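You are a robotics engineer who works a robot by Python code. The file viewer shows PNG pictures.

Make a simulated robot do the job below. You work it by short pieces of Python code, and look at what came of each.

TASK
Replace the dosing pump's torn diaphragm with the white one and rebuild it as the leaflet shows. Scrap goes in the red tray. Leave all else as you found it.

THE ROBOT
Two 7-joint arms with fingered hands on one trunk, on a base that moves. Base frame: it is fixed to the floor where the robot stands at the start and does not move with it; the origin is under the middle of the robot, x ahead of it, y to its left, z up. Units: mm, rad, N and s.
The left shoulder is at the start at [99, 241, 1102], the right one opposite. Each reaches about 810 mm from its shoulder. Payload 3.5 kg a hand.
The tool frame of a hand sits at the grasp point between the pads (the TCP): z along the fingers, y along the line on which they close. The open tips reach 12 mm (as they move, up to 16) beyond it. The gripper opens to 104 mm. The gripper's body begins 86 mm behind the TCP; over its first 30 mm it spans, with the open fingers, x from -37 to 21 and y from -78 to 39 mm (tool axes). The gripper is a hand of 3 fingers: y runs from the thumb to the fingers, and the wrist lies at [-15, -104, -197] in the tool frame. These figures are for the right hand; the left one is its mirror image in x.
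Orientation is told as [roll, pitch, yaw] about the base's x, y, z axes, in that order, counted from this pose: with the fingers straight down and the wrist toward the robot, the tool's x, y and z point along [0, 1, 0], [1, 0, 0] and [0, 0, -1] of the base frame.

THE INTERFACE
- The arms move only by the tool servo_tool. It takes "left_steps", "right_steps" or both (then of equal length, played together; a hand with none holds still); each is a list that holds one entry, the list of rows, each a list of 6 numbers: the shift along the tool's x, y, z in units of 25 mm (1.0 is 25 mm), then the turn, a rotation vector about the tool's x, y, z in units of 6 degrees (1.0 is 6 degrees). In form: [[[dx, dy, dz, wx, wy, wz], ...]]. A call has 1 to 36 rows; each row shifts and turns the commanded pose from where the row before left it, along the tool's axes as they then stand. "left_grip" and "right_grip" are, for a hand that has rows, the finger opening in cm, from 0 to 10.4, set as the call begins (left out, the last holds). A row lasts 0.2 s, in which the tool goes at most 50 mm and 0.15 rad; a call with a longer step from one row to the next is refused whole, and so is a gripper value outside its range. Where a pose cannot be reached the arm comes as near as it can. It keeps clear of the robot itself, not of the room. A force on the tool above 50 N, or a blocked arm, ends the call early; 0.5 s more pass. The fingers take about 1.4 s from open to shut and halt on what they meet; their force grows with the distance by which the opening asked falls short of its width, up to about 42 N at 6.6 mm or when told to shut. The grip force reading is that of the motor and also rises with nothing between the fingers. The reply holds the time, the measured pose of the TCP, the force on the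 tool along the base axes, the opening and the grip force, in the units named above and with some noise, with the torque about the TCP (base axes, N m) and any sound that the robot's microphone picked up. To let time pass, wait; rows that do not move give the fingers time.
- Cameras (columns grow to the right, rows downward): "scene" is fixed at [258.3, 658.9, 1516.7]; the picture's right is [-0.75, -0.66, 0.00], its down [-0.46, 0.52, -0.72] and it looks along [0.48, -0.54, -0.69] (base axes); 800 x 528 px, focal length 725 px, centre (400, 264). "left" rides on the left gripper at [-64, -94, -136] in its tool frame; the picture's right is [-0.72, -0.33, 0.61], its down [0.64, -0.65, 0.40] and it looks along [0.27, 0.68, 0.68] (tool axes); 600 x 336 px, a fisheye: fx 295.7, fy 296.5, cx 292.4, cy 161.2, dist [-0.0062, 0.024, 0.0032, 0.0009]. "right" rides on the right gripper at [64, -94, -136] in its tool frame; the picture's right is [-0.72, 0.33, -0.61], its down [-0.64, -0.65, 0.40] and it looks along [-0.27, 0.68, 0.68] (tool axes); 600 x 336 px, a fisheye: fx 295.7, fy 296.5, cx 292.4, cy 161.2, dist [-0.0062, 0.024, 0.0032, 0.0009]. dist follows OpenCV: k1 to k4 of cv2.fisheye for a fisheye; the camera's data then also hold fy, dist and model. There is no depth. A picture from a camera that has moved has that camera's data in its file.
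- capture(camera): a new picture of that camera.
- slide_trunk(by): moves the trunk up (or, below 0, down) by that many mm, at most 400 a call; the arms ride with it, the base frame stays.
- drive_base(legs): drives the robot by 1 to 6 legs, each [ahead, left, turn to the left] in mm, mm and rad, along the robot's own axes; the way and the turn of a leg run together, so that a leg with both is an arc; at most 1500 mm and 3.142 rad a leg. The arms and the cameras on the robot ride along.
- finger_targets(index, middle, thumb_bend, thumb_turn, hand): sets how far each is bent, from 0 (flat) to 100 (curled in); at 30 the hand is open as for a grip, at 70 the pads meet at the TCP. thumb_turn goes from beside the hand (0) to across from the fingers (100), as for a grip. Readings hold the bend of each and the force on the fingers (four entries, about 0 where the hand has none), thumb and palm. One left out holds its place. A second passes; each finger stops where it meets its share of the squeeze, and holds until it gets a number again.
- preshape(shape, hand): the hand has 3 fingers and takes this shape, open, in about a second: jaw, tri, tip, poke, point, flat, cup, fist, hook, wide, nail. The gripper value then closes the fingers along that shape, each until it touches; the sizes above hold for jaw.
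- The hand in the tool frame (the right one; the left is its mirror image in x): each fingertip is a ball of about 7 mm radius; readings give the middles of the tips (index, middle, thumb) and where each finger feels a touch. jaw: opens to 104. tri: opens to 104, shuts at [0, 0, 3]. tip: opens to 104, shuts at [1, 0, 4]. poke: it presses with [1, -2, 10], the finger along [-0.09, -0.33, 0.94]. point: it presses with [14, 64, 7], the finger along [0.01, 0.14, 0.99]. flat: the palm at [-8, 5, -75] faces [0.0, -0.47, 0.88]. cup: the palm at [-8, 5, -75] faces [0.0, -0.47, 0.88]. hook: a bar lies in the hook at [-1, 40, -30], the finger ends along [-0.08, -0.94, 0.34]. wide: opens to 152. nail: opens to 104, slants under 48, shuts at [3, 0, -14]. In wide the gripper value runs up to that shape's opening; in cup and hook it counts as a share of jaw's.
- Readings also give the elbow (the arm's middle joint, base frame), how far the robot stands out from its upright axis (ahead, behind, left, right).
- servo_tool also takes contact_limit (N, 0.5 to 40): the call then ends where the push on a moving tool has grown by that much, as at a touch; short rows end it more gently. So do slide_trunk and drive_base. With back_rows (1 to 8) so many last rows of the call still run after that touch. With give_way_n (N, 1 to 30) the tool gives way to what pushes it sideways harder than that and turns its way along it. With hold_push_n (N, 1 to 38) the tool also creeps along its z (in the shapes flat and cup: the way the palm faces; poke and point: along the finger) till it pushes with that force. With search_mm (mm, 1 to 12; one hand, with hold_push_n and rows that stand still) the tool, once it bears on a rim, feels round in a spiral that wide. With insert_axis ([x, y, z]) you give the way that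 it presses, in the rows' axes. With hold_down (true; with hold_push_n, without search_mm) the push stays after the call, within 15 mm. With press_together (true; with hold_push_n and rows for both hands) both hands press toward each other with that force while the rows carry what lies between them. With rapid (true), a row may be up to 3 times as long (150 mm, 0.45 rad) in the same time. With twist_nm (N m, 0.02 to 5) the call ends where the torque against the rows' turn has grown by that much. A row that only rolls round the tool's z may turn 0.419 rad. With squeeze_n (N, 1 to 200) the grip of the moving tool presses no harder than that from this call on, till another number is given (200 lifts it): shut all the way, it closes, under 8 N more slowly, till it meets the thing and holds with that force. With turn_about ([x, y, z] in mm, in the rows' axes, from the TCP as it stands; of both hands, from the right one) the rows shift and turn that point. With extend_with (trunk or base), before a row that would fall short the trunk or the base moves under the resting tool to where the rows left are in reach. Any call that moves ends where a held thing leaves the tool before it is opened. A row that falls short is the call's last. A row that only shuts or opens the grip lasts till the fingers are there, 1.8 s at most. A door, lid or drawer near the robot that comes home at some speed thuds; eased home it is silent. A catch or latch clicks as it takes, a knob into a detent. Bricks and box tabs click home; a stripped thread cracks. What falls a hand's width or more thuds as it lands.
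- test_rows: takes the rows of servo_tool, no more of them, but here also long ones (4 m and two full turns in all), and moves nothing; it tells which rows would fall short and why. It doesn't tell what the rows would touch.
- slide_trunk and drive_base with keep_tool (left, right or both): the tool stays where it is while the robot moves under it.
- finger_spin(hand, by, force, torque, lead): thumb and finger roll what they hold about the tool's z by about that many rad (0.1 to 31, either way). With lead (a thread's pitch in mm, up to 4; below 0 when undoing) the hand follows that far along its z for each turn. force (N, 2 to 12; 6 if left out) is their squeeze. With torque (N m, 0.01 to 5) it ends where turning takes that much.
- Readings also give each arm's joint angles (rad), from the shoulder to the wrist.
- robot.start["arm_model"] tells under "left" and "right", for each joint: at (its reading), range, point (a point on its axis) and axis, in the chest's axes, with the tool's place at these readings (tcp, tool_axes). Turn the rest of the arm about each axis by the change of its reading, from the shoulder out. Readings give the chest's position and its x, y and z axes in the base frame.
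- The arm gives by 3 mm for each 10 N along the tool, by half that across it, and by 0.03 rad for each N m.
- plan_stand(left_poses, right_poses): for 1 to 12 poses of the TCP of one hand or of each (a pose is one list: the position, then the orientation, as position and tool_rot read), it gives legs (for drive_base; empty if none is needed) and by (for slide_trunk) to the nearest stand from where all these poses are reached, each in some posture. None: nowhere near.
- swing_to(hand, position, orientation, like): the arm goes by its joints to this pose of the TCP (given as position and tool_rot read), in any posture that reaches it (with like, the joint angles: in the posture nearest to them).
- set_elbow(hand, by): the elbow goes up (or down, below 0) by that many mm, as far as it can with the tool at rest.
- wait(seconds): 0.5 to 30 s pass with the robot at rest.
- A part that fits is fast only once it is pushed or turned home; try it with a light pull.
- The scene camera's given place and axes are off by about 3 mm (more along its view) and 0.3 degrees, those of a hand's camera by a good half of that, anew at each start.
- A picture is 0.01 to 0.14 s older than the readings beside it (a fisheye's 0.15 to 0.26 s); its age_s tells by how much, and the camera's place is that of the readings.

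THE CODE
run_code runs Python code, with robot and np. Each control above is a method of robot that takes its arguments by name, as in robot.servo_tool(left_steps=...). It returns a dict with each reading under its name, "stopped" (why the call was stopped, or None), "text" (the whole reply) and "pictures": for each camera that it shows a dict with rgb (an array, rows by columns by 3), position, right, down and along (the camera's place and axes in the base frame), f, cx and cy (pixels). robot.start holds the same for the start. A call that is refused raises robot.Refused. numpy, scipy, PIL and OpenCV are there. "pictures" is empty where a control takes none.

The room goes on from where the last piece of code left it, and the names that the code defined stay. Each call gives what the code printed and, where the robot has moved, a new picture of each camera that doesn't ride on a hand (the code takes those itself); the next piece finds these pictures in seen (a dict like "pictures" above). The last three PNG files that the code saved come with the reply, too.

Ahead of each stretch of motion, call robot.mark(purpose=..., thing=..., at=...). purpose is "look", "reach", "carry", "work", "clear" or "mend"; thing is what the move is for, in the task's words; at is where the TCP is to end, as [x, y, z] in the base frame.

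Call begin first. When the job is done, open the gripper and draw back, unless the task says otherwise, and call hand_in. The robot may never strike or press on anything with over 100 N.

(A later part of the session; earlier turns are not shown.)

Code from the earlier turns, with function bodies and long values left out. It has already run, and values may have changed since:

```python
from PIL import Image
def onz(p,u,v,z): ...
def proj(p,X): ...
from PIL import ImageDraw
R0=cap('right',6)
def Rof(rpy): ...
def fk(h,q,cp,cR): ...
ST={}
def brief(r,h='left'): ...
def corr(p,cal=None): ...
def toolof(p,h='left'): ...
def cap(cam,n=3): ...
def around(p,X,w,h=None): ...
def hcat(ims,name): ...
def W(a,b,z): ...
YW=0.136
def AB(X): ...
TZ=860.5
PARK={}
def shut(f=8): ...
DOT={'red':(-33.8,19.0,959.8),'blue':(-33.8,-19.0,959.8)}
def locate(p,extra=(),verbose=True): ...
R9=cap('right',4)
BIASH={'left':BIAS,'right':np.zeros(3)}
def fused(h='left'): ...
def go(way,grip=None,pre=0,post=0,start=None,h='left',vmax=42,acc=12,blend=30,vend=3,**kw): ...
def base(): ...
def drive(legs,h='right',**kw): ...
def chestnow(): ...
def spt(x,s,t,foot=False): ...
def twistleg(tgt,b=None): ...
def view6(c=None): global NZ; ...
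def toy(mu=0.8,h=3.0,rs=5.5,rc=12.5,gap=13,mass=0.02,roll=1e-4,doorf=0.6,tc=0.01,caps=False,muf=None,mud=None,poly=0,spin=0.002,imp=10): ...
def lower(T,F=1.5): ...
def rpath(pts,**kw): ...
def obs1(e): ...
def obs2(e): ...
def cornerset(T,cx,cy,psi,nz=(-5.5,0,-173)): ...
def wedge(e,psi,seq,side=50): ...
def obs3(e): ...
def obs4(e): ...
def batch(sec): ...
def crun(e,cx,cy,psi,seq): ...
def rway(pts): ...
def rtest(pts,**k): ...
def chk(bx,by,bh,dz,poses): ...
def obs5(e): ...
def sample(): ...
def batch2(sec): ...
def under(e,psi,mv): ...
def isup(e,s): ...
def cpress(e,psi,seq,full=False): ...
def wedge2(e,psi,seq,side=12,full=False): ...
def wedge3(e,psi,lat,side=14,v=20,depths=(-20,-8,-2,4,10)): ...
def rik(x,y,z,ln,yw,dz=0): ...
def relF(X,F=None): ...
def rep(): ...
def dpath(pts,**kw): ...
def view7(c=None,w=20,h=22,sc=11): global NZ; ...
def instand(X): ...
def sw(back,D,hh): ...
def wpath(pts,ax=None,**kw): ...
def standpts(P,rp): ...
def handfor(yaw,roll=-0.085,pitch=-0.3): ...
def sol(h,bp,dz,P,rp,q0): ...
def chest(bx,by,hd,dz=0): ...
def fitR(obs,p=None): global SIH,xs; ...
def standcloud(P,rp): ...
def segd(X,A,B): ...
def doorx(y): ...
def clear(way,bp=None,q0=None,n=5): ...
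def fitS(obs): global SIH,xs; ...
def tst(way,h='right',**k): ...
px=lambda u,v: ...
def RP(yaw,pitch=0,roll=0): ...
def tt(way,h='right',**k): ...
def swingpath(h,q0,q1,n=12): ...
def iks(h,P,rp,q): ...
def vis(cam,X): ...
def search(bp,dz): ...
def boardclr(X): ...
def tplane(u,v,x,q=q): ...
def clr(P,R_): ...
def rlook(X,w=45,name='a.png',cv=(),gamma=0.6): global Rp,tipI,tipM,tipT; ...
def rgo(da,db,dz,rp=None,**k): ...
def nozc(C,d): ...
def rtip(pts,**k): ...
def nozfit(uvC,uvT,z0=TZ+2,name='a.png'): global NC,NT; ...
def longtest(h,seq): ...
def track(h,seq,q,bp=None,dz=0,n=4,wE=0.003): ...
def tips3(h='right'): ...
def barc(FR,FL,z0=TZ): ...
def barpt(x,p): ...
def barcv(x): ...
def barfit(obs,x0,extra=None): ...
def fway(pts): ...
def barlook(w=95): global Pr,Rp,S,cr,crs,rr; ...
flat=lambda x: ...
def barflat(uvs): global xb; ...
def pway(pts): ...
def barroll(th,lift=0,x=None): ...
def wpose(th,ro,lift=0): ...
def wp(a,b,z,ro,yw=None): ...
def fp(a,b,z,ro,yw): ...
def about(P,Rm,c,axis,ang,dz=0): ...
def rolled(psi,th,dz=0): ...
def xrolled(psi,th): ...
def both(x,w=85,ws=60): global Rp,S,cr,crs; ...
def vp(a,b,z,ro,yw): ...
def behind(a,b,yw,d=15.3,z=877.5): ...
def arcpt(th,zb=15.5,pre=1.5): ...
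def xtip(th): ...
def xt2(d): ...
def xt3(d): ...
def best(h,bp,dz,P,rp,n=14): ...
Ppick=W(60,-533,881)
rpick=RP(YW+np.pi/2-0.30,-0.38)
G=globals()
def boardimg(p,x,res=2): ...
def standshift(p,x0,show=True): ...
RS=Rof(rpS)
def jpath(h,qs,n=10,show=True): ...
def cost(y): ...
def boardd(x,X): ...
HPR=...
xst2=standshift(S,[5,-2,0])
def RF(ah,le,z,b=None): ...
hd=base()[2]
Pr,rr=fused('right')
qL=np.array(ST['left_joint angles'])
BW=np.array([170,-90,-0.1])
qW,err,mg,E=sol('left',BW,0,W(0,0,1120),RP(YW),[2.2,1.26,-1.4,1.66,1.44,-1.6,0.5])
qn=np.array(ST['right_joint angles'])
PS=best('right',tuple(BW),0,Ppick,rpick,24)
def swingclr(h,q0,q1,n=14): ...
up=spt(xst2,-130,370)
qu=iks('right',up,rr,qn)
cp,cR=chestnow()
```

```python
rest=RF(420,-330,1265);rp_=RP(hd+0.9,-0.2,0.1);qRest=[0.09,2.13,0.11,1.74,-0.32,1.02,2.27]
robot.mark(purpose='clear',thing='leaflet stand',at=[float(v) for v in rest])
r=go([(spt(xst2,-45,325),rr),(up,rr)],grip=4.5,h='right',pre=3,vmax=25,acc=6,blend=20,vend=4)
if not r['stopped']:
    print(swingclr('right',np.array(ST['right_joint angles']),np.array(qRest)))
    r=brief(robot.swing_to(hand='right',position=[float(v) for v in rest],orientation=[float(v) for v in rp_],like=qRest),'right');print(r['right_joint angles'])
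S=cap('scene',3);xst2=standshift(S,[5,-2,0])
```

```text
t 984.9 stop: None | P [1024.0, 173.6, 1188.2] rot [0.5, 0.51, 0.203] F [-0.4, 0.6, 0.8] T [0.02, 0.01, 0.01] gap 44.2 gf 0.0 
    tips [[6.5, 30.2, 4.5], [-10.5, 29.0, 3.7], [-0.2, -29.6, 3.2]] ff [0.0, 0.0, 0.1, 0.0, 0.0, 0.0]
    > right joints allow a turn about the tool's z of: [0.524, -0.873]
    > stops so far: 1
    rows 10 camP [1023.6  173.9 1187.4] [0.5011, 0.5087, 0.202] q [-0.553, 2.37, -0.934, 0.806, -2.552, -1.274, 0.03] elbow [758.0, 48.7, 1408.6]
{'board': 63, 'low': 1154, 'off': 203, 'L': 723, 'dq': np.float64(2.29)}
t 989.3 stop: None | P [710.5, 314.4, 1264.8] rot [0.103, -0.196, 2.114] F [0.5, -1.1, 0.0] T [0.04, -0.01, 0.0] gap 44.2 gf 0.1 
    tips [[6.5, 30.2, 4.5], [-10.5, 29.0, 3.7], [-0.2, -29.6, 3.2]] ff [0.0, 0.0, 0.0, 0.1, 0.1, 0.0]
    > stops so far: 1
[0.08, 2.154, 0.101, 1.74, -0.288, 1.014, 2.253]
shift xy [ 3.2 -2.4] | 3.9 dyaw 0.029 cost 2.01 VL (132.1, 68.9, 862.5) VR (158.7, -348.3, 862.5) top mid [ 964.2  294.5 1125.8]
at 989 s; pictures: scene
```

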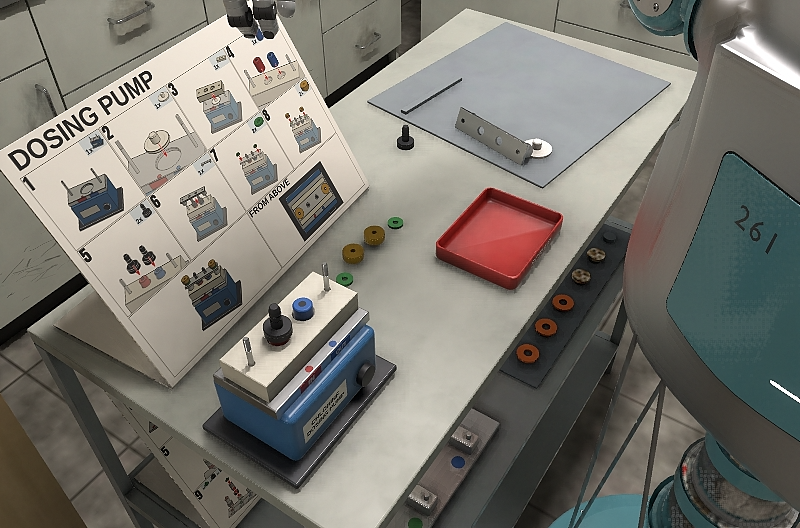

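```python
tgW=W(-20,19,1110);c_,s_=np.cos(BW[2]),np.sin(BW[2]);d_=tgW[:2]-BW[:2];ah,le=c_*d_[0]+s_*d_[1],-s_*d_[0]+c_*d_[1]
PL=RF(ah,le,1110+153);rpL=RP(YW-BW[2]+hd);qL1=iks('left',PL,rpL,qW);print(PL,ah,le)
print(swingclr('left',np.array(ST['left_joint angles']),qL1))
robot.mark(purpose='reach',thing='left nozzle',at=[float(v) for v in W(0,19,1015)])
r=brief(robot.swing_to(hand='left',position=[float(v) for v in PL],orientation=[float(v) for v in rpL],like=[float(v) for v in qL1]));print(r['left_joint angles'])
if not r['stopped']:
    r=brief(robot.slide_trunk(by=-153));print(r['right_position'],r['trunk travel left (down, up)'],r['stands out'])
```

```text
err 0.0 [ 2.02  1.51 -1.24  1.67  1.41 -1.66  0.35] margin 0.35 elbow (-876.3, 53.6, 1282.1)
[ -99.88  606.65 1263.  ] 413.729895204901 531.6174358098586
{'board': 459, 'low': 734, 'off': 185, 'L': 790, 'dq': np.float64(1.98)}
t 992.4 stop: None | P [-99.8, 605.3, 1262.4] rot [0.001, 0.001, 1.461] F [-0.3, 0.3, -0.2] T [-0.01, 0.01, -0.01] gap 40.6 gf 0.2 
    tips [[-6.0, 27.3, 4.0], [11.5, 26.5, 3.7], [0.0, -27.8, 3.1]] ff [0.0, 0.0, 0.0, 0.0, 0.0, 0.0]
    > stops so far: 1
[1.852, 1.501, -1.063, 1.677, 1.403, -1.67, 0.353]
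t 994.9 stop: None | P [-100.0, 606.8, 1111.5] rot [0.001, 0.001, 1.461] F [-0.1, 0.4, 0.3] T [0.0, 0.02, -0.02] gap 40.6 gf 0.1 
    tips [[-6.0, 27.3, 4.0], [11.5, 26.5, 3.7], [0.0, -27.8, 3.1]] ff [0.1, 0.1, 0.0, 0.0, 0.1, 0.0]
    > stops so far: 1
[708.9, 312.6, 1112.9] [-200.0, 554.0] [473.0, 240.0, 601.0, 539.0]
at 995 s; pictures: scene
```

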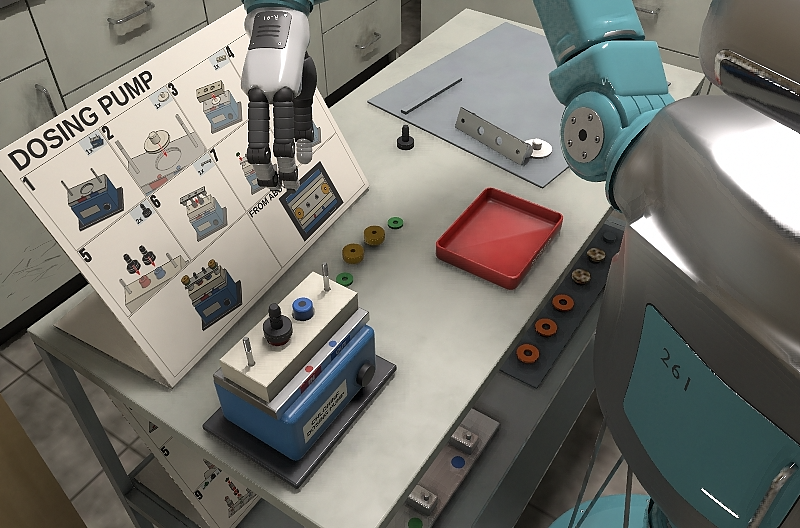

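```python
cp,cR=chest(*BW,0);pts=fk('right',np.array(ST['right_joint angles']),cp,cR)
print(pts[0].round(),[p.round() for p in pts[2]])
for nm in ('R0','R1','R8','R9','R12','RG0'):
    p=G[nm];print(nm,p['position'].round(),np.round(p['along'],2))
hcat([Image.fromarray(R0['rgb']),Image.fromarray(R9['rgb'])],'a.png')
print([AB(onz(corr(S),u,v,TZ)) for u,v in ((467,8),(697,70))],[onz(corr(S),u,v,TZ).round() for u,v in ((467,8),(697,70))])
```

```text
[ 555. -459. 1111.] [array([ 252., -273., 1101.]), array([ 245., -339., 1101.]), array([ 224., -405., 1159.]), array([ 204., -565., 1299.]), array([ 295., -586., 1306.]), array([ 482., -584., 1282.]), array([ 508., -551., 1245.])]
R0 [ 372.  151. 1263.] [ 0.68 -0.27 -0.68]
R1 [ 500.   94. 1264.] [ 0.68 -0.27 -0.68]
R8 [ 436. -346. 1245.] [ 0.68 -0.27 -0.68]
R9 [ 436. -346. 1245.] [ 0.68 -0.27 -0.68]
R12 [ 979.  353. 1312.] [ 0.3  -0.25 -0.92]
RG0 [ 955.  350. 1266.] [ 0.3  -0.24 -0.92]
[(335.4, -950.5, 860.5), (-141.2, -948.2, 860.5)] [array([1126., -511.,  860.]), array([ 654., -577.,  860.])]
at 995 s; pictures: a.png
```

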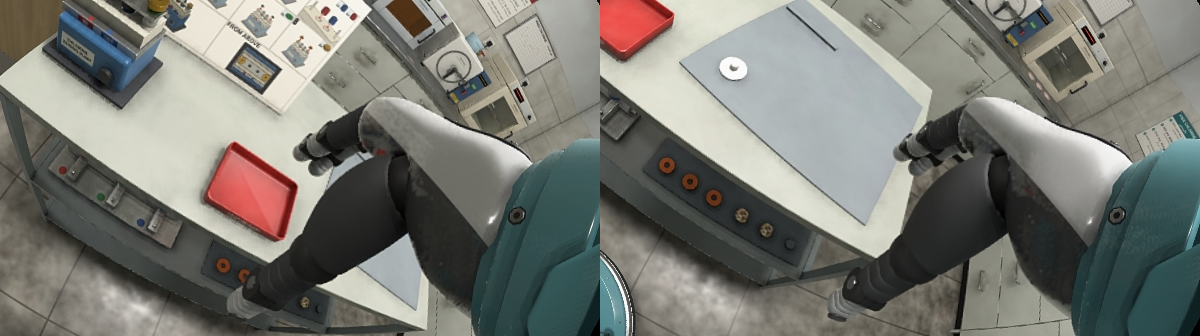

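```python
fp_=[onz(R9,u,v,0).round() for u,v in ((357,330),(362,265))];print(fp_)
assert max(p[1] for p in fp_)<-800
r=drive([twistleg(BW)],h='left');print(r['right_position'],r['left_joint angles'])
```

```text
[array([  969., -1713.,     0.]), array([ 1396., -1616.,     0.])]
t 998.7 stop: None | P [632.0, 400.5, 1109.8] rot [0.001, 0.0, 0.146] F [-0.6, 0.1, 0.0] T [-0.04, 0.0, 0.02] gap 40.6 gf 0.0 
    tips [[-6.0, 27.3, 4.0], [11.5, 26.5, 3.7], [0.0, -27.8, 3.1]] ff [0.0, 0.0, 0.0, 0.1, 0.0, 0.1]
    > stops so far: 1
    base [167.6, -88.4, -0.095] stands out [474.0, 240.0, 601.0, 539.0]
[553.9, -456.3, 1112.4] [1.363, 1.691, -0.463, 1.799, 1.539, -1.621, 0.365]
at 999 s; pictures: scene
```

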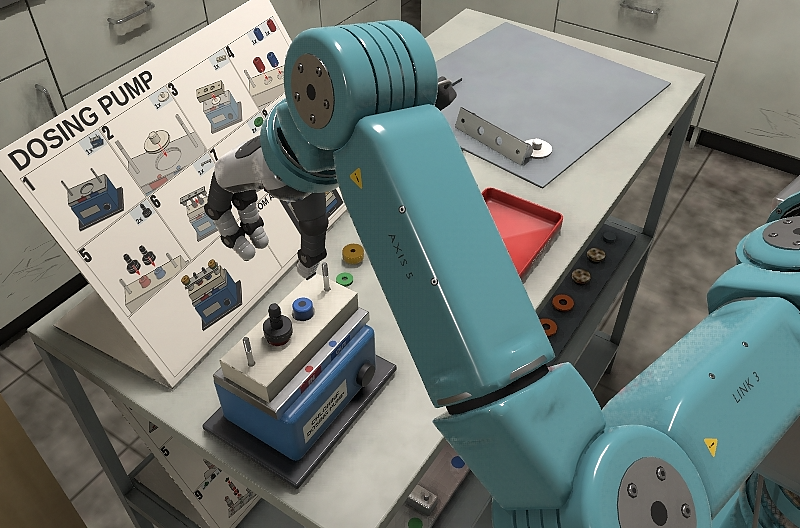

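```python
print(DOT,BIASH,PARK)
Lp=cap('left',4);S=cap('scene',4);ab,Lq=locate(Lp)
Image.fromarray((255*(Lp['rgb']/255.)**0.8).astype(np.uint8)).resize((1200,672),Image.LANCZOS).save('l.png')
```

```text
{'red': (-33.8, 19.0, 959.8), 'blue': (-33.8, -19.0, 959.8)} {'left': array([0.5, 1.5, 0.5]), 'right': array([0., 0., 0.])} {'nutR': {'P': array([779.76, 140.09, 873.38]), 'Pc': array([779.41, 139.59, 872.76]), 'Pr': array([780.1, 140.6, 874. ]), 'rp': array([-0.  ,  0.  ,  0.14]), 'img': {'position': array([ 695.3,   63.3, 1008.9]), 'right': array([-0.22, -0.76, -0.61]), 'down': array([-0.74,  0.54, -0.4 ]), 'along': array([ 0.64,  0.36, -0.68]), 'f': 295.7, 'cx': 292.4, 'cy': 161.2, 'fy': 296.5, 'dist': array([-0.01,  0.02,  0.  ,  0.  ]), 'model': 'fisheye', 'age_s': 0.234, 'rgb': array([[[153, 149, 136],
        [152, 148, 136],
        [158, 154, 143],
        ...,
        [ 59,  59,  51],
        [  0,   0,   0],
        [  0,   0,   0]],

       [[153, 149, 136],
        [154, 150, 137],
        [189, 185, 174],
        ...,
        [ 84,  85,  74],
        [  5,   5,   0],
        [  0,   0,   0]],

       [[152, 148, 135],
        [159, 156, 144],
        [238, 235, 223],
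        ...,
        [204, 205, 192],
        [ 88,  89,  80],
        [  7,   8,   2]],

       ...,

       [[ 48,  76,  73],
        [ 49,  76,  75],
        [ 50,  76,  75],
        ...,
        [  1,   1,   1],
        [  0,   0,   0],
        [  0,   0,   0]],

       [[ 49,  77,  74],
        [ 50,  77,  74],
        [ 49,  76,  74],
        ...,
        [  0,   0,   1],
        [  0,   0,   0],
        [  0,   1,   1]],

       [[ 49,  77,  75],
        [ 49,  76,  74],
        [ 50,  77,  75],
        ...,
        [  0,   0,   0],
        [  0,   0,   0],
        [  0,   0,   0]]], shape=(336, 600, 3), dtype=uint8), 'cam': 'left'}, 'tips': [[0.6, 17.3, 3.0], [9.5, -1.9, -59.8], [0.8, -19.5, 3.0]]}, 'nutL': {'P': array([774.76, 182.34, 871.64]), 'Pc': array([774.62, 181.68, 870.49]), 'Pr': array([774.9, 183. , 872.8]), 'rp': array([-0.01,  0.  ,  0.14]), 'img': {'position': array([ 690.4,  106. , 1006.9]), 'right': array([-0.22, -0.76, -0.61]), 'down': array([-0.74,  0.54, -0.41]), 'along': array([ 0.64,  0.36, -0.68]), 'f': 295.7, 'cx': 292.4, 'cy': 161.2, 'fy': 296.5, 'dist': array([-0.01,  0.02,  0.  ,  0.  ]), 'model': 'fisheye', 'age_s': 0.21, 'rgb': array([[[215, 211, 202],
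        [239, 236, 224],
        [241, 237, 223],
        ...,
        [ 67,  67,  58],
        [  0,   0,   0],
        [  0,   0,   0]],

       [[244, 240, 229],
        [241, 237, 225],
        [241, 237, 223],
        ...,
        [ 91,  91,  81],
        [  7,   7,   2],
        [  0,   0,   0]],

       [[240, 236, 224],
        [240, 235, 223],
        [240, 236, 222],
        ...,
        [220, 220, 207],
        [ 95,  95,  86],
        [  8,   9,   3]],

       ...,

       [[ 51,  81,  79],
        [ 50,  80,  78],
        [ 51,  80,  78],
        ...,
        [  0,   0,   0],
        [  0,   0,   0],
        [  0,   0,   1]],

       [[ 50,  80,  79],
        [ 51,  81,  79],
        [ 51,  80,  79],
        ...,
        [  0,   0,   1],
        [  0,   0,   0],
        [  0,   0,   0]],

       [[ 51,  80,  79],
        [ 51,  80,  80],
        [ 51,  80,  80],
        ...,
        [  0,   0,   0],
        [  0,   0,   0],
        [  0,   0,   0]]], shape=(336, 600, 3), dtype=uint8), 'cam': 'left'}, 'tips': [[-0.1, 17.8, 3.5], [8.6, -3.1, -58.8], [-0.3, -19.1, 3.7]]}, 'spR': {'P': array([756.24, 222.69, 854.16]), 'Pc': array([755.99, 222.18, 853.43]), 'Pr': array([756.5, 223.2, 854.9]), 'rp': array([-0.  ,  0.  ,  0.15]), 'img': {'position': array([672.8, 145.3, 989.8]), 'right': array([-0.22, -0.76, -0.61]), 'down': array([-0.74,  0.53, -0.4 ]), 'along': array([ 0.64,  0.37, -0.68]), 'f': 295.7, 'cx': 292.4, 'cy': 161.2, 'fy': 296.5, 'dist': array([-0.01,  0.02,  0.  ,  0.  ]), 'model': 'fisheye', 'age_s': 0.234, 'rgb': array([[[178, 174, 159],
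        [135, 131, 117],
        [117, 113, 100],
        ...,
        [ 61,  62,  53],
        [  0,   0,   0],
        [  0,   0,   0]],

       [[217, 213, 198],
        [198, 194, 178],
        [186, 181, 167],
        ...,
        [ 84,  85,  74],
        [  5,   6,   1],
        [  0,   0,   0]],

       [[200, 195, 179],
        [220, 216, 199],
        [224, 219, 203],
        ...,
        [206, 207, 193],
        [ 87,  88,  79],
        [  7,   6,   2]],

       ...,

       [[ 47,  76,  73],
        [ 46,  75,  72],
        [ 47,  76,  73],
        ...,
        [  0,   0,   0],
        [  1,   1,   0],
        [  0,   0,   0]],

       [[ 47,  76,  73],
        [ 47,  75,  73],
        [ 46,  75,  73],
        ...,
        [  0,   0,   0],
        [  0,   0,   0],
        [  0,   0,   0]],

       [[ 47,  76,  73],
        [ 46,  74,  73],
        [ 47,  75,  74],
        ...,
        [  0,   0,   0],
        [  1,   0,   0],
        [  0,   0,   0]]], shape=(336, 600, 3), dtype=uint8), 'cam': 'left'}, 'tips': [[-2.3, 15.6, -12.3], [9.5, -2.9, -57.5], [-2.5, -15.8, -15.0]]}, 'spL': {'P': array([782.03,  99.61, 854.71]), 'Pc': array([782.17,  99.42, 854.13]), 'Pr': array([781.9,  99.8, 855.3]), 'rp': array([-0. ,  0. , -0.4]), 'img': {'position': array([671.1,  77.8, 990.6]), 'right': array([-0.58, -0.53, -0.61]), 'down': array([-0.35,  0.84, -0.4 ]), 'along': array([ 0.73, -0.02, -0.68]), 'f': 295.7, 'cx': 292.4, 'cy': 161.2, 'fy': 296.5, 'dist': array([-0.01,  0.02,  0.  ,  0.  ]), 'model': 'fisheye', 'age_s': 0.214, 'rgb': array([[[233, 229, 218],
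        [233, 229, 219],
        [233, 229, 219],
        ...,
        [ 61,  61,  54],
        [  0,   0,   0],
        [  0,   0,   0]],

       [[233, 230, 220],
        [234, 230, 220],
        [233, 230, 219],
        ...,
        [ 84,  84,  75],
        [  5,   5,   0],
        [  0,   0,   0]],

       [[232, 229, 219],
        [233, 229, 219],
        [233, 230, 219],
        ...,
        [204, 205, 192],
        [ 87,  87,  79],
        [  7,   7,   2]],

       ...,

       [[ 44,  66,  65],
        [ 44,  66,  65],
        [ 44,  66,  65],
        ...,
        [  0,   0,   0],
        [  0,   0,   0],
        [  0,   1,   1]],

       [[ 44,  66,  65],
        [ 43,  66,  65],
        [ 43,  66,  64],
        ...,
        [  0,   0,   0],
        [  0,   1,   1],
        [  0,   0,   0]],

       [[ 42,  66,  64],
        [ 43,  66,  64],
        [ 44,  66,  64],
        ...,
        [  0,   0,   0],
        [  0,   0,   0],
        [  0,   0,   0]]], shape=(336, 600, 3), dtype=uint8), 'cam': 'left'}, 'tips': [[-3.0, 16.2, -13.8], [9.5, -3.4, -52.9], [-1.8, -15.0, -16.3]]}}
    red (array([394.77, 266.96]), 38)    blue (array([425.7 , 244.21]), 37)
    shift [ 1.38 -0.29  0.55] res [-0.11 -0.08  0.1   0.04] TCP a,b,z [ -22.32   19.88 1108.93] yaw -0.0008
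at 999 s; pictures: l.png
```

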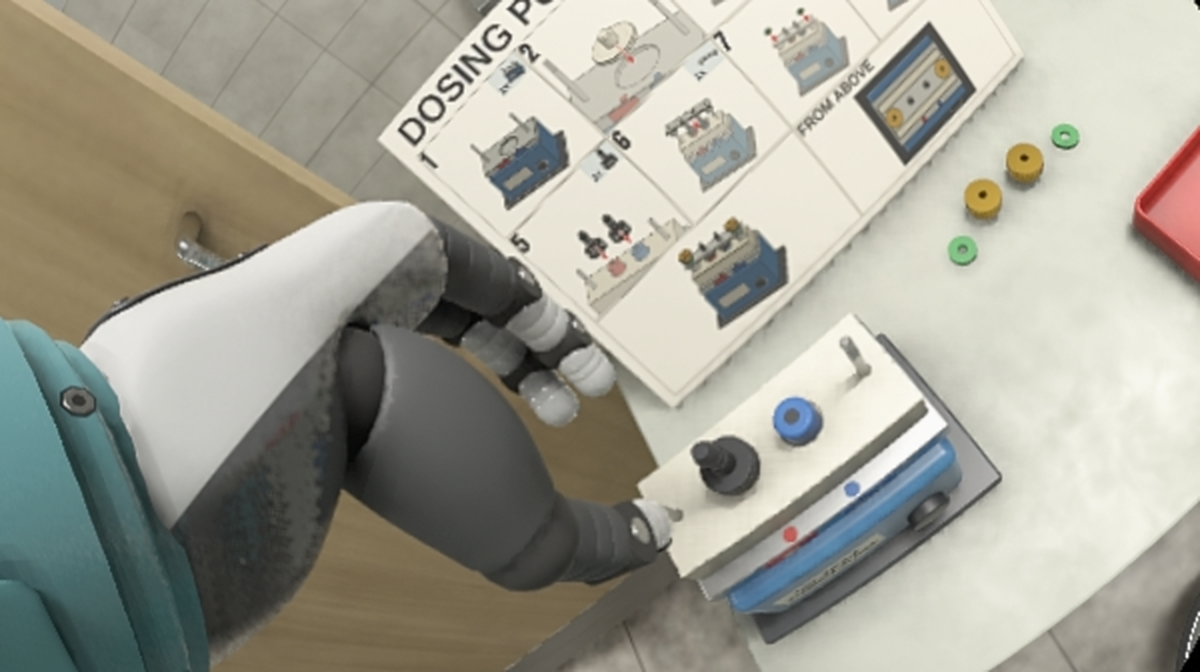

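```python
def cc(a,b,z,r,n=36):
    t=np.linspace(0,2*np.pi,n);return np.array([W(a+r*np.cos(k),b+r*np.sin(k),z) for k in t])
def overq(p,q,name,crop,scale,curves,gamma=0.7):
    a=(255*(p['rgb']/255.)**gamma).astype(np.uint8)
    im=Image.fromarray(a).crop(crop); im=im.resize((int(im.width*scale),int(im.height*scale)),Image.BICUBIC);d=ImageDraw.Draw(im)
    cols=[(0,255,255),(255,0,255),(255,255,0),(255,80,80),(255,255,255),(0,255,0)]
    for i,c in enumerate(curves):
        uv=(proj(q,c)+0.5-crop[:2])*scale;r_=2 if len(uv)==1 else 0.9
        for x,y in uv: d.ellipse([x-r_,y-r_,x+r_,y+r_],fill=cols[i%6])
    if name: im.save(name)
    return im
cv=[cc(0,19,1004,12.5),cc(0,19,992,12.5),cc(0,19,1027,4,14),cc(0,-19,998,10),cc(0,-19,986,10),cc(0,-58,1021.5,3,12)]
hcat([overq(Lp,Lq,None,around(Lp,W(0,-12,1000),55),7,cv),overq(S,corr(S),None,around(S,W(0,-5,1005),48),8,cv)],'a.png')
hcat([overq(Lp,Lq,None,around(Lp,W(0,-12,1000),55),7,[],0.55),overq(S,corr(S),None,around(S,W(0,-5,1005),48),8,[],0.55)],'b.png')
```

```text
at 999 s; pictures: a.png, b.png
```

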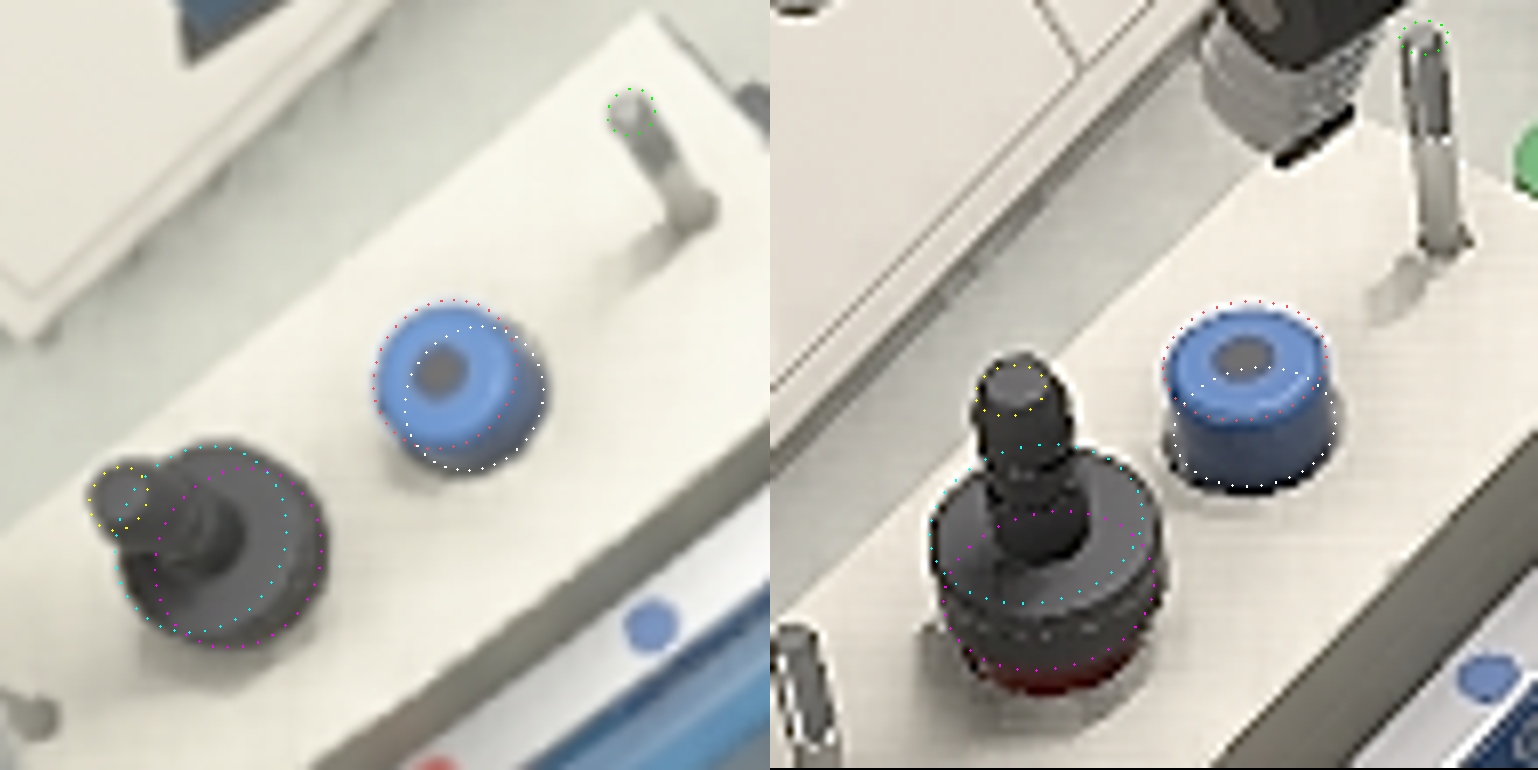

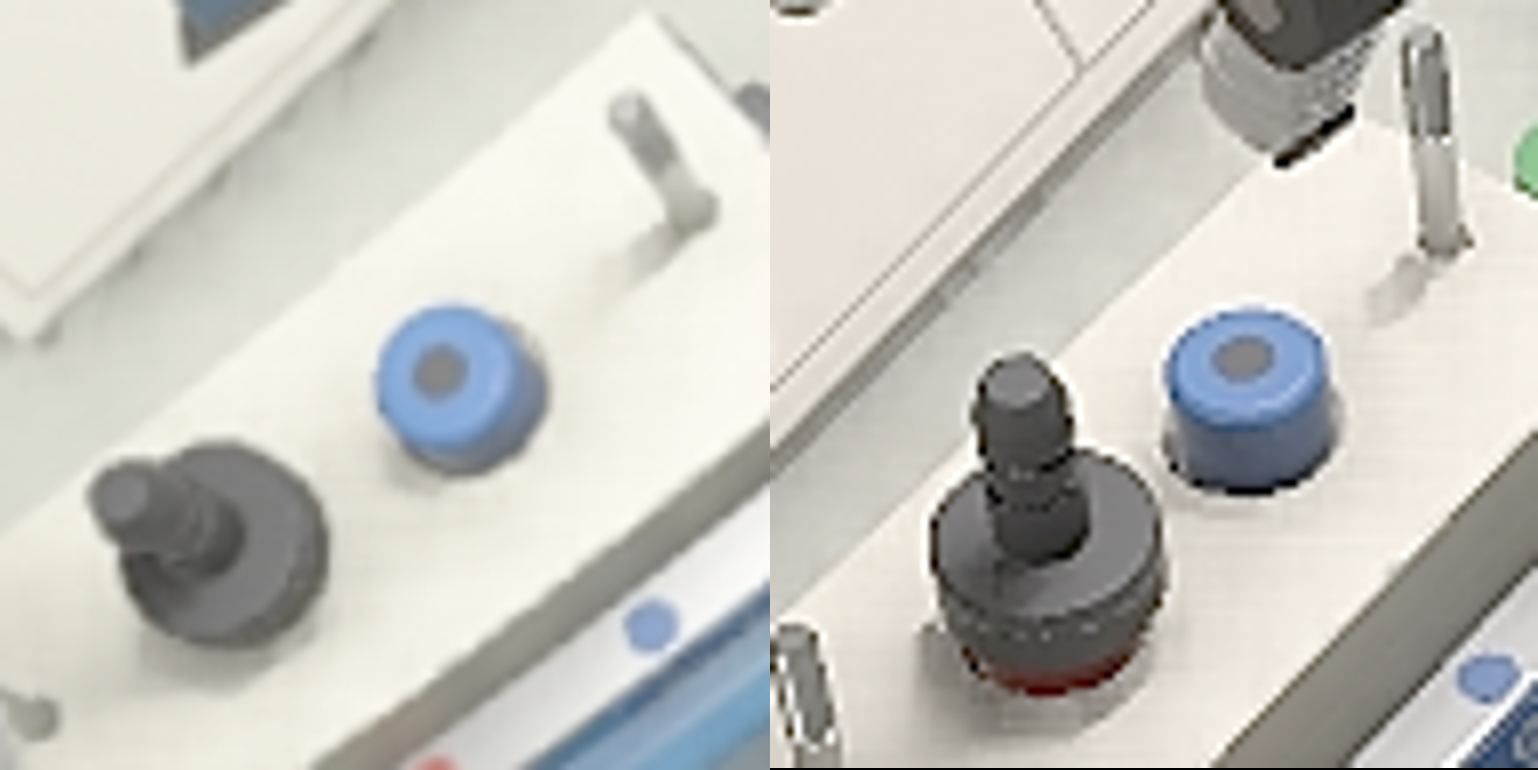

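```python
def lgo(pts,st=None,**k):
    "pts: (a,b,z[,yaw rel]) of the left TCP; st: true (a,b,z) of the TCP now"
    P,rp=fused('left');yw=rp[2]-YW
    if st is not None: P=W(*st)
    w=[]
    for p_ in pts:
        if len(p_)>3: yw=p_[3]
        w.append((W(*p_[:3]),RP(YW+yw)))
    return go(w,start=(P,rp),**k)
def mk(purpose,thing,a,b,z): robot.mark(purpose=purpose,thing=thing,at=[float(v) for v in W(a,b,z)])
def lsee(cv=(),c=None,w=50,ws=45,name='a.png',loc=True,gamma=0.65):
    global Lp,S,Lq,ab
    Lp=cap('left',4);S=cap('scene',3)
    if loc: ab,Lq=locate(Lp)
    else: Lq=corr(Lp);ab=np.array(AB(toolof(Lp)[0]));print('cam TCP',ab,'fused',AB(fused()[0]))
    P=W(*ab);Rm=Rof(toolof(Lp)[1]);tp=np.array([P+Rm@np.array(t) for t in ST['left_fingertips']]);print('    tips',[AB(t) for t in tp])
    c=P if c is None else W(*c);cv=list(cv)+[tp[:1],tp[2:]]
    u,v=proj(Lq,c)[0];cr=(int(u-w),int(v-w),int(u+w),int(v+w));crs=around(S,c,ws);print('    crop',cr,380/w,crs,380/ws)
    hcat([overq(Lp,Lq,None,cr,380/w,cv,gamma),overq(S,corr(S),None,crs,380/ws,cv,gamma)],name)
    return ab
for X in [(75,-425,885),(65,-345,880),(-10,-190,878),(-8,-563,878),(174,-470,885),(-55,-345,885),(0,19,1019)]:
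    q,err,mg,E=sol('left',base(),0,W(*X),RP(YW),ST['left_joint angles']);print(X,round(err,1),q.round(2),mg.min().round(2),AB(E))
r=brief(robot.preshape(shape='tip',hand='left'))
r=lgo([(0.6,18.5,1048,0)],st=ab,grip=3.2,vmax=25,acc=8,post=2)
cvN=[cc(0,19,1004,13.5),cc(0,19,994.5,13.5),cc(0,19,1027,4,14),cc(0,-19,997,10)]
lsee(cvN,c=(0,19,1020))
```

```text
(75, -425, 885) 0.0 [ 1.84  0.48 -1.69  1.67  0.95 -1.4   1.51] 0.61 (-98.9, -140.2, 1109.3)
(65, -345, 880) 0.0 [ 1.79  0.75 -1.65  1.88  0.9  -1.4   1.46] 0.61 (-121.0, -63.1, 1098.2)
(-10, -190, 878) 0.0 [ 1.52  1.35 -1.37  2.32  0.87 -1.34  1.28] 0.19 (-242.2, 74.0, 1080.9)
(-8, -563, 878) 0.0 [ 1.9   0.04 -1.78  1.51  1.05 -1.48  1.78] 0.44 (-109.6, -272.7, 1126.0)
(174, -470, 885) 0.0 [ 1.72  0.18 -1.48  0.96  0.9  -1.27  1.11] 0.58 (-99.9, -232.2, 1080.2)
(-55, -345, 885) 0.0 [ 1.98  0.76 -1.84  2.34  0.94 -1.55  1.87] 0.17 (-125.9, -57.4, 1136.4)
(0, 19, 1019) 0.0 [ 1.13  1.86 -0.68  1.9   1.57 -1.15  0.42] 0.61 (-367.7, 110.6, 1160.2)
t 999.6 stop: None | P [632.0, 400.1, 1109.9] rot [0.003, 0.0, 0.146] F [-0.2, 0.3, 0.2] T [-0.04, 0.0, 0.03] gap 96.2 gf 0.0 
    tips [[0.4, 57.9, 2.3], [8.9, -3.7, -44.6], [0.0, -58.9, 2.2]] ff [0.1, 0.0, 0.0, 0.0, 0.1, 0.0]
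    > stops so far: 1
t 1002.1 stop: None | P [654.6, 402.8, 1048.1] rot [0.001, 0.0, 0.146] F [-0.3, 0.1, 0.5] T [0.0, 0.04, 0.0] gap 31.5 gf 0.0 
    tips [[-0.3, 20.7, 3.8], [9.3, -3.0, -48.0], [-0.2, -23.3, 2.8]] ff [0.0, 0.0, 0.1, 0.0, 0.1, 0.1]
    > left_mean force: [0.04, 0.06, 0.34]
    > right_mean force: [0.2, 0.04, 0.22]
    > left joints allow a turn about the tool's z of: [1.396, -0.873]
    > stops so far: 1
    rows 6 camP [ 654.7  402.2 1048.3] [0.0021, 0.0025, 0.1454] q [1.304, 1.775, -0.679, 1.85, 1.541, -1.337, 0.386] elbow [295.2, 444.8, 1138.8]
    red (array([383.86, 282.94]), 65)    blue (array([423.48, 255.19]), 67)
    shift [ 0.54 -0.8   0.45] res [-0.1  -0.04  0.11  0.02] TCP a,b,z [   0.79   19.75 1048.75] yaw 0.0012
    tips [(21.5, 19.5, 1044.9), (-2.1, 28.9, 1096.8), (-22.5, 19.5, 1046.0)]
    crop (277, 184, 377, 284) 7.6 (228, 267, 318, 357) 8.444444444444445
at 1002 s; pictures: scene, a.png
```

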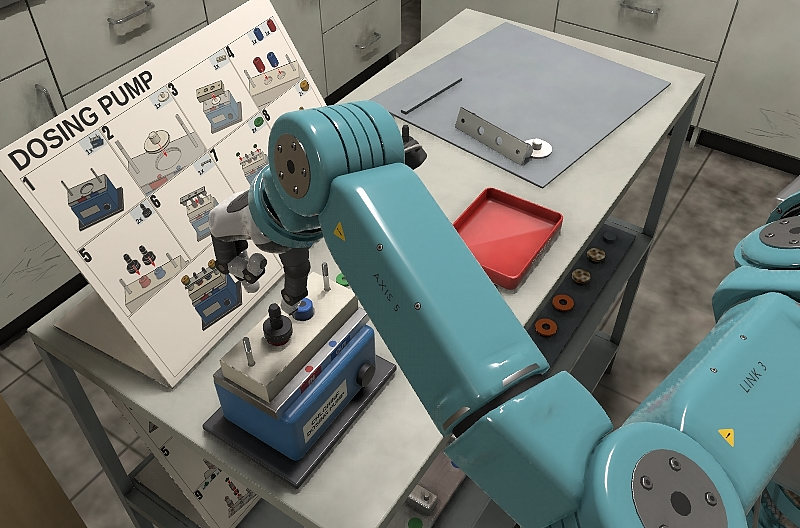

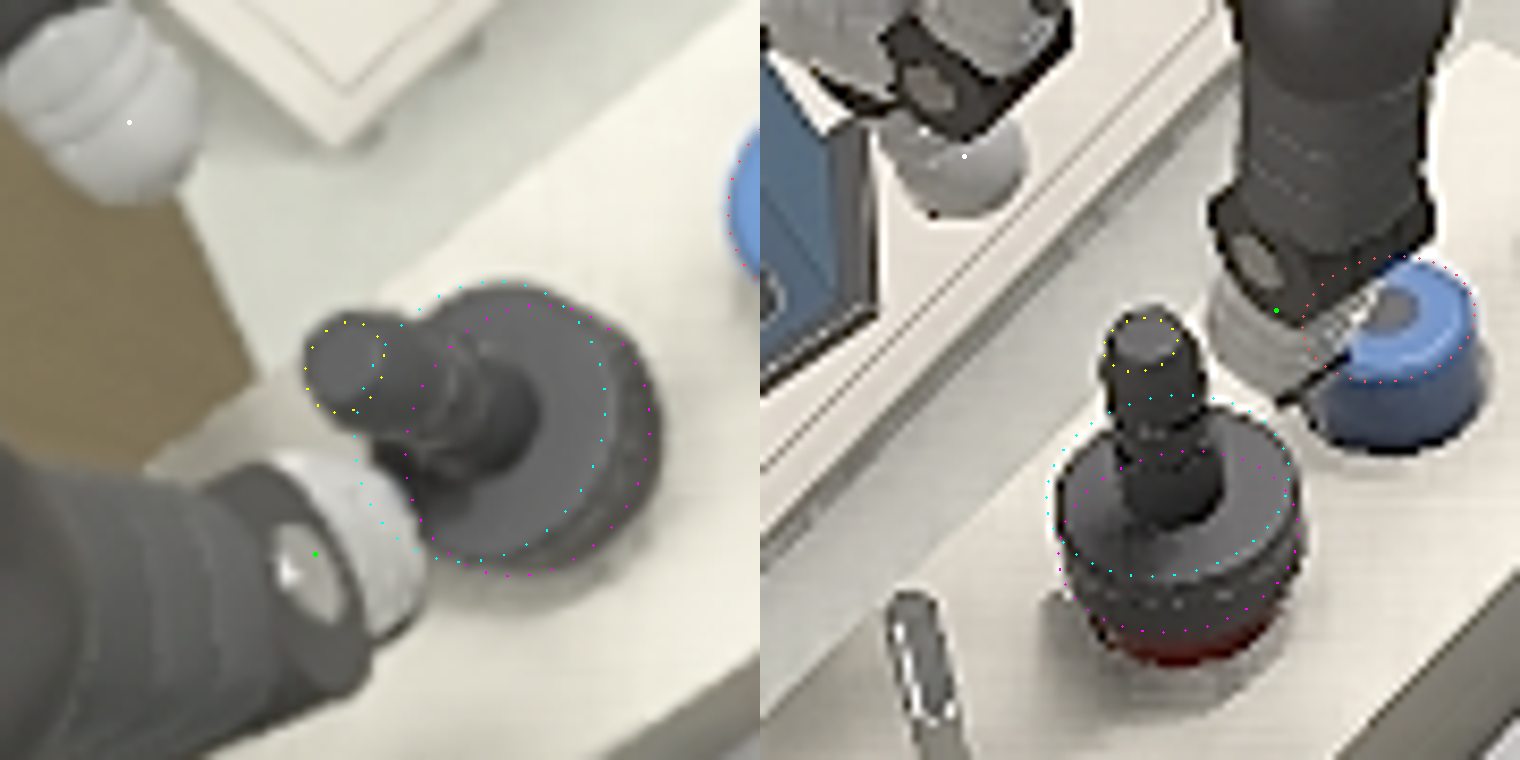

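```python
r=lgo([(0.8,18.7,1019,0)],st=ab,vmax=12,acc=5,vend=2)
if not r['stopped']:
    shut(4)
lsee(cvN,c=(0,19,1012))
```

```text
t 1003.4 stop: None | P [654.5, 401.9, 1019.6] rot [0.003, 0.0, 0.146] F [-0.5, -0.3, 0.1] T [0.0, 0.01, -0.02] gap 31.9 gf 0.0 
    tips [[-0.3, 23.2, 2.9], [8.8, -4.0, -47.6], [0.3, -24.3, 4.0]] ff [0.0, 0.1, 0.1, 0.0, 0.1, 0.0]
    > left joints allow a turn about the tool's z of: [1.571, -1.047]
    > stops so far: 1
    rows 5 camP [ 654.   399.9 1020. ] [0.0023, 0.0029, 0.1464] q [1.281, 1.826, -0.782, 1.901, 1.536, -1.208, 0.412] elbow [281.2, 441.5, 1147.2]
t 1005.2 stop: None | P [654.5, 401.8, 1019.9] rot [0.001, 0.0, 0.146] F [-0.6, -0.5, 0.5] T [0.03, 0.01, 0.01] gap 2.5 gf 4.2 
    tips [[-0.6, 11.7, 4.9], [9.8, -2.4, -51.5], [0.5, -9.9, 4.4]] ff [5.5, 0.1, 0.0, 0.0, 5.6, 0.1]
    > left_mean force: [0.1, 0.06, 0.19]
    > left_touch: [[-0.6, 6.8, 5.2], -, [-1.6, -4.9, 4.3]]
    > right_mean force: [0.08, -0.01, -0.14]
    > left joints allow a turn about the tool's z of: [1.571, -1.047]
    > stops so far: 1
    red (array([366.98, 281.11]), 81)    blue (array([411.19, 250.16]), 87)
    shift [ 0.82 -0.11 -0.37] res [-0.03 -0.16  0.04  0.14] TCP a,b,z [   0.13   18.19 1019.92] yaw 0.002
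    tips [(11.8, 17.6, 1015.0), (-2.1, 27.9, 1071.4), (-9.8, 18.7, 1015.5)]
    crop (257, 177, 357, 277) 7.6 (229, 273, 319, 363) 8.444444444444445
at 1005 s; pictures: scene, a.png
```

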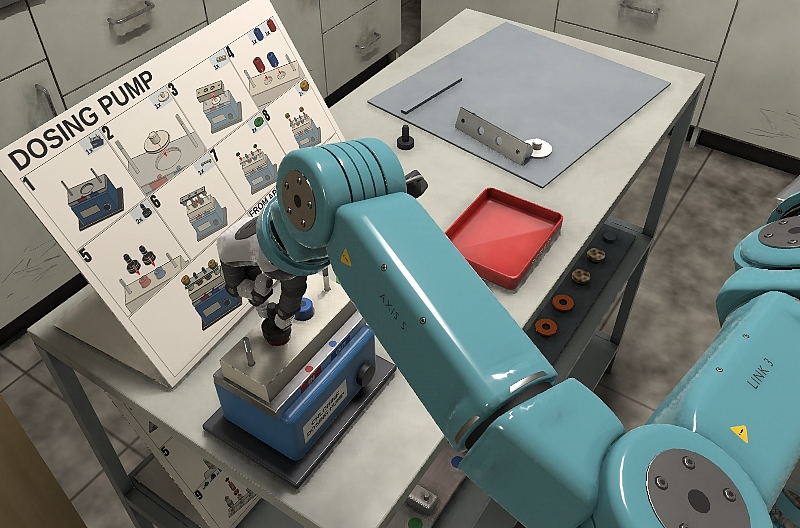

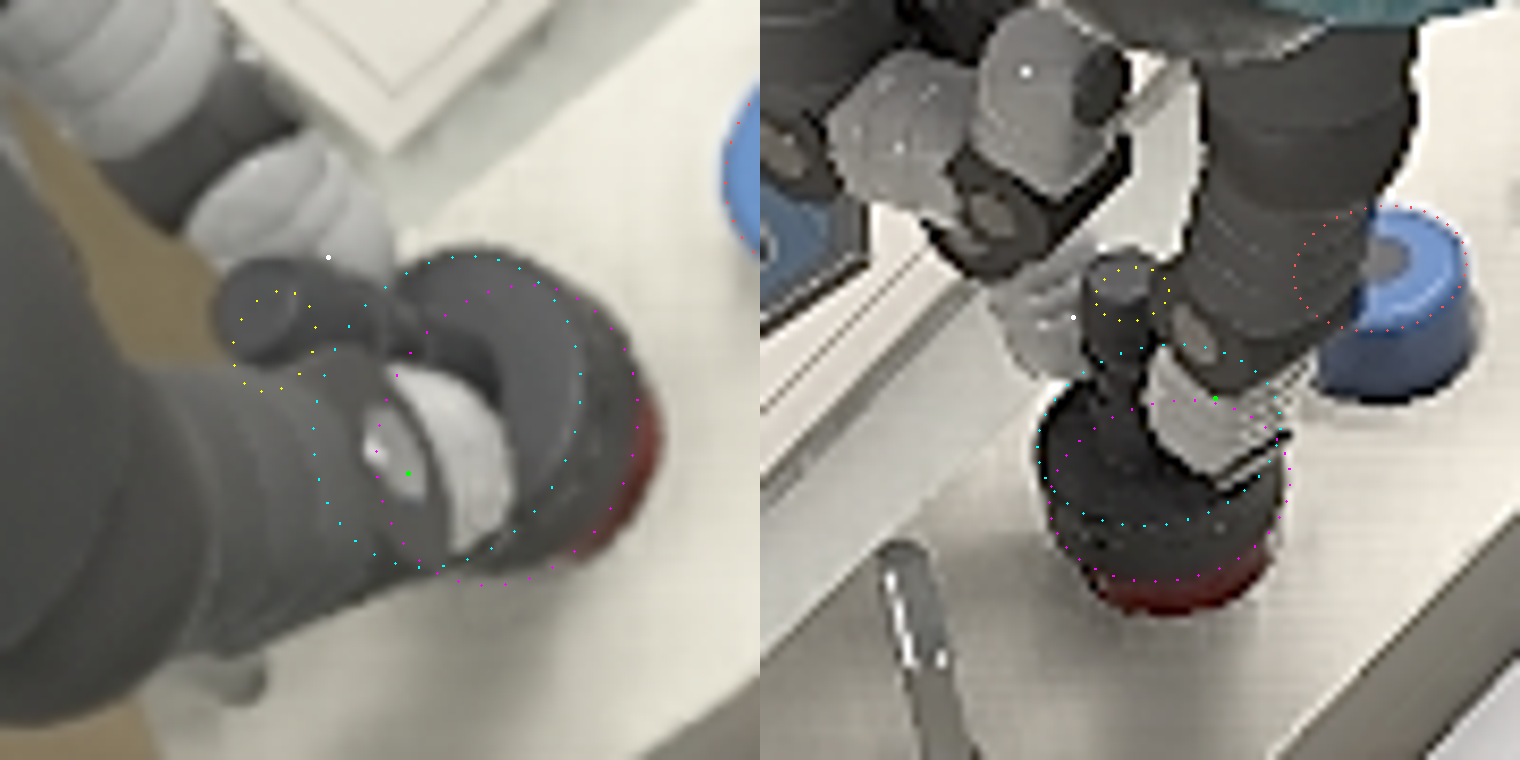

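```python
mk('carry','left nozzle',75,-425,886)
r=lgo([(0.1,18.2,1035,0),(3,12,1064,0)],st=ab,vmax=14,acc=4,blend=8,vend=2,post=2)
zz=1064-1019.9
lsee([cc(3.9,12.3,1003.5+zz,13),cc(3.9,12.3,994.5+zz,13),cc(0,19,997,10)],c=(0,15,1035),w=60,ws=50)
```

```text
t 1007.1 stop: None | P [656.9, 395.9, 1064.1] rot [-0.006, -0.002, 0.148] F [-0.1, 0.1, 0.2] T [-0.01, 0.01, -0.02] gap 2.4 gf 3.6 
    tips [[-0.6, 11.7, 4.9], [9.0, -3.4, -55.0], [0.5, -9.9, 4.4]] ff [5.3, 0.0, 0.0, 0.0, 5.4, 0.1]
    > left_mean force: [-0.03, 0.05, 0.3]
    > left_touch: [[0.2, 7.6, 4.9], -, [-1.4, -3.9, 4.3]]
    > right_mean force: [0.89, -0.05, 0.31]
    > left joints allow a turn about the tool's z of: [1.396, -0.698]
    > stops so far: 1
    rows 7 camP [ 656.4  395.2 1063.6] [-0.0059, -0.0012, 0.1463] q [1.297, 1.731, -0.604, 1.836, 1.529, -1.407, 0.401] elbow [302.0, 439.3, 1138.8]
    red (array([383.32, 291.02]), 57)    blue (array([421.05, 265.33]), 60)
    shift [ 1.33 -0.73  0.  ] res [-0.06 -0.13  0.06  0.09] TCP a,b,z [   2.34   12.59 1063.64] yaw 0.0021
    tips [(14.1, 12.0, 1058.8), (-1.1, 21.9, 1118.6), (-7.6, 13.0, 1059.2)]
    crop (264, 178, 384, 298) 6.333333333333333 (224, 248, 324, 348) 7.6
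at 1007 s; pictures: scene, a.png
```

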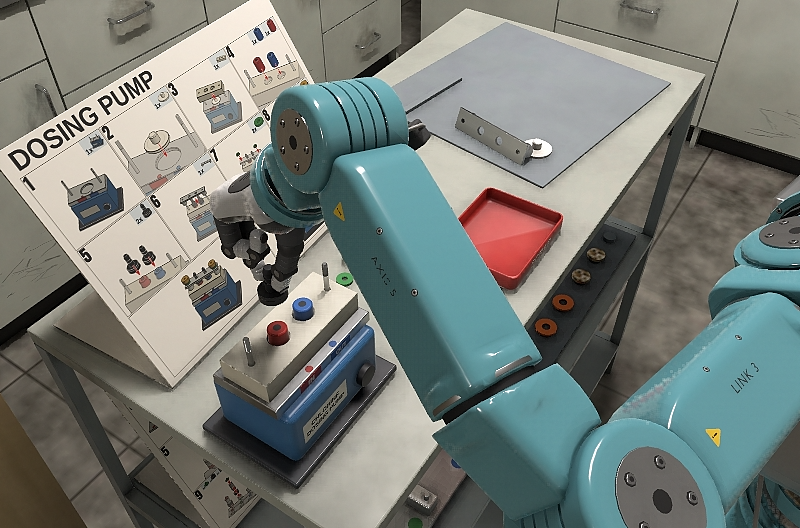

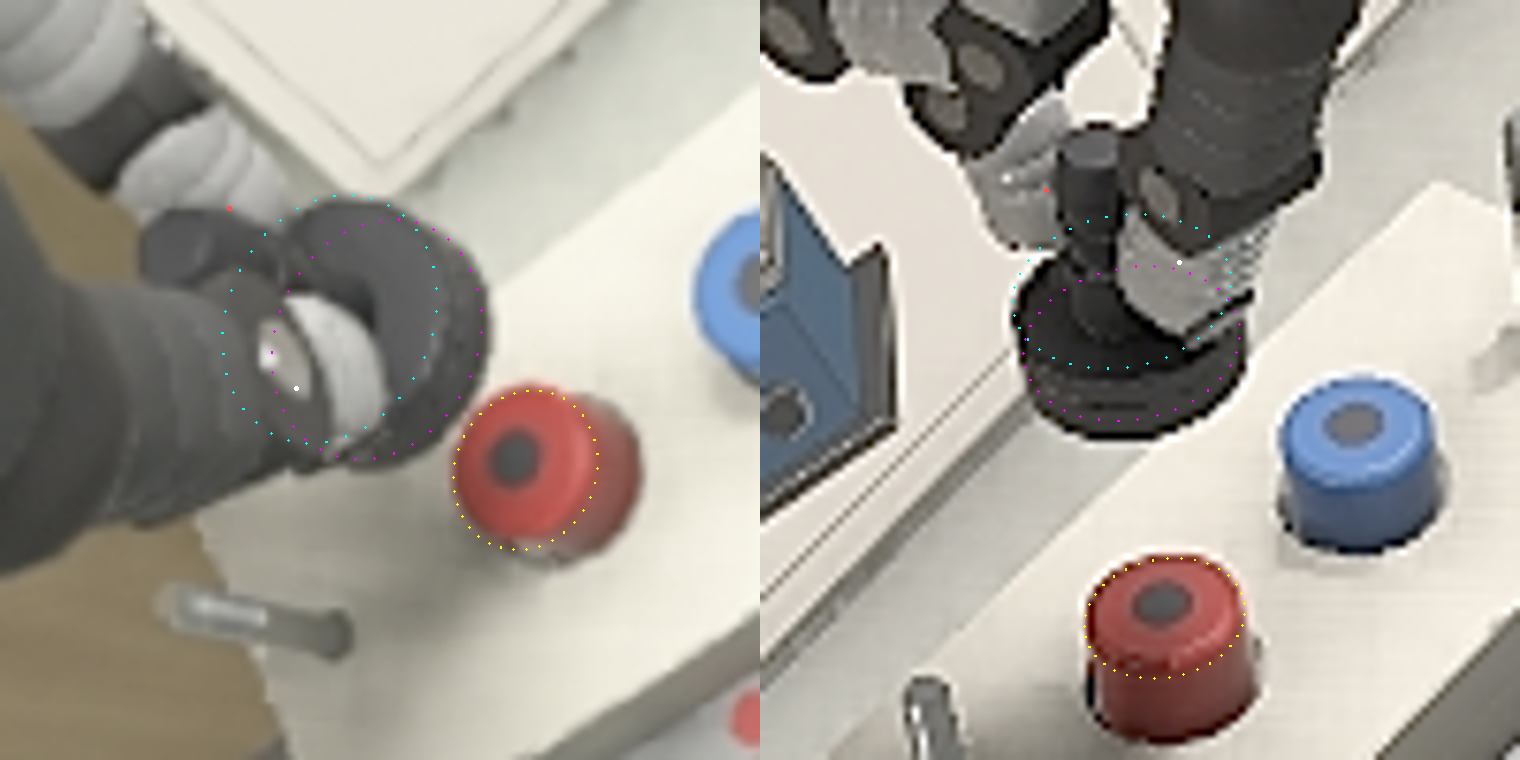

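```python
r=lgo([(15,-110,1064),(75,-425,945),(75,-425,890)],vmax=40,acc=7,blend=[60,35],vend=1.5,post=2)
lsee([cc(76,-425,TZ,13),cc(76,-425,TZ+11,13)],c=(75,-425,880),loc=False,w=55,ws=35)
```

```text
t 1011.6 stop: None | P [792.2, -26.2, 890.5] rot [0.003, 0.003, 0.138] F [0.0, -0.9, -0.5] T [-0.03, 0.01, 0.02] gap 2.4 gf 4.1 
    tips [[-0.6, 11.7, 4.9], [9.0, -3.4, -55.0], [0.5, -9.9, 4.4]] ff [5.3, 0.0, 0.0, 0.1, 5.4, 0.0]
    > left_mean force: [0.15, -0.92, -0.21]
    > left_touch: [[0.3, 6.9, 4.9], -, [-1.0, -4.5, 3.7]]
    > right_mean force: [0.06, -0.22, -0.13]
    > left joints allow a turn about the tool's z of: [2.269, -1.571]
    > stops so far: 1
    rows 20 camP [791.9 -27.2 888.1] [0.0036, 0.0039, 0.1385] q [1.424, 0.429, -1.119, 1.681, 0.62, -1.7, 1.215] elbow [570.8, 216.5, 1007.7]
cam TCP [  74.5 -424.   888.1] fused (74.3, -424.3, 889.0)
    tips [(86.2, -424.6, 883.2), (71.4, -415.2, 943.1), (64.6, -423.4, 883.7)]
    crop (254, 170, 364, 280) 6.909090909090909 (409, 133, 479, 203) 10.857142857142858
at 1012 s; pictures: scene, a.png
```

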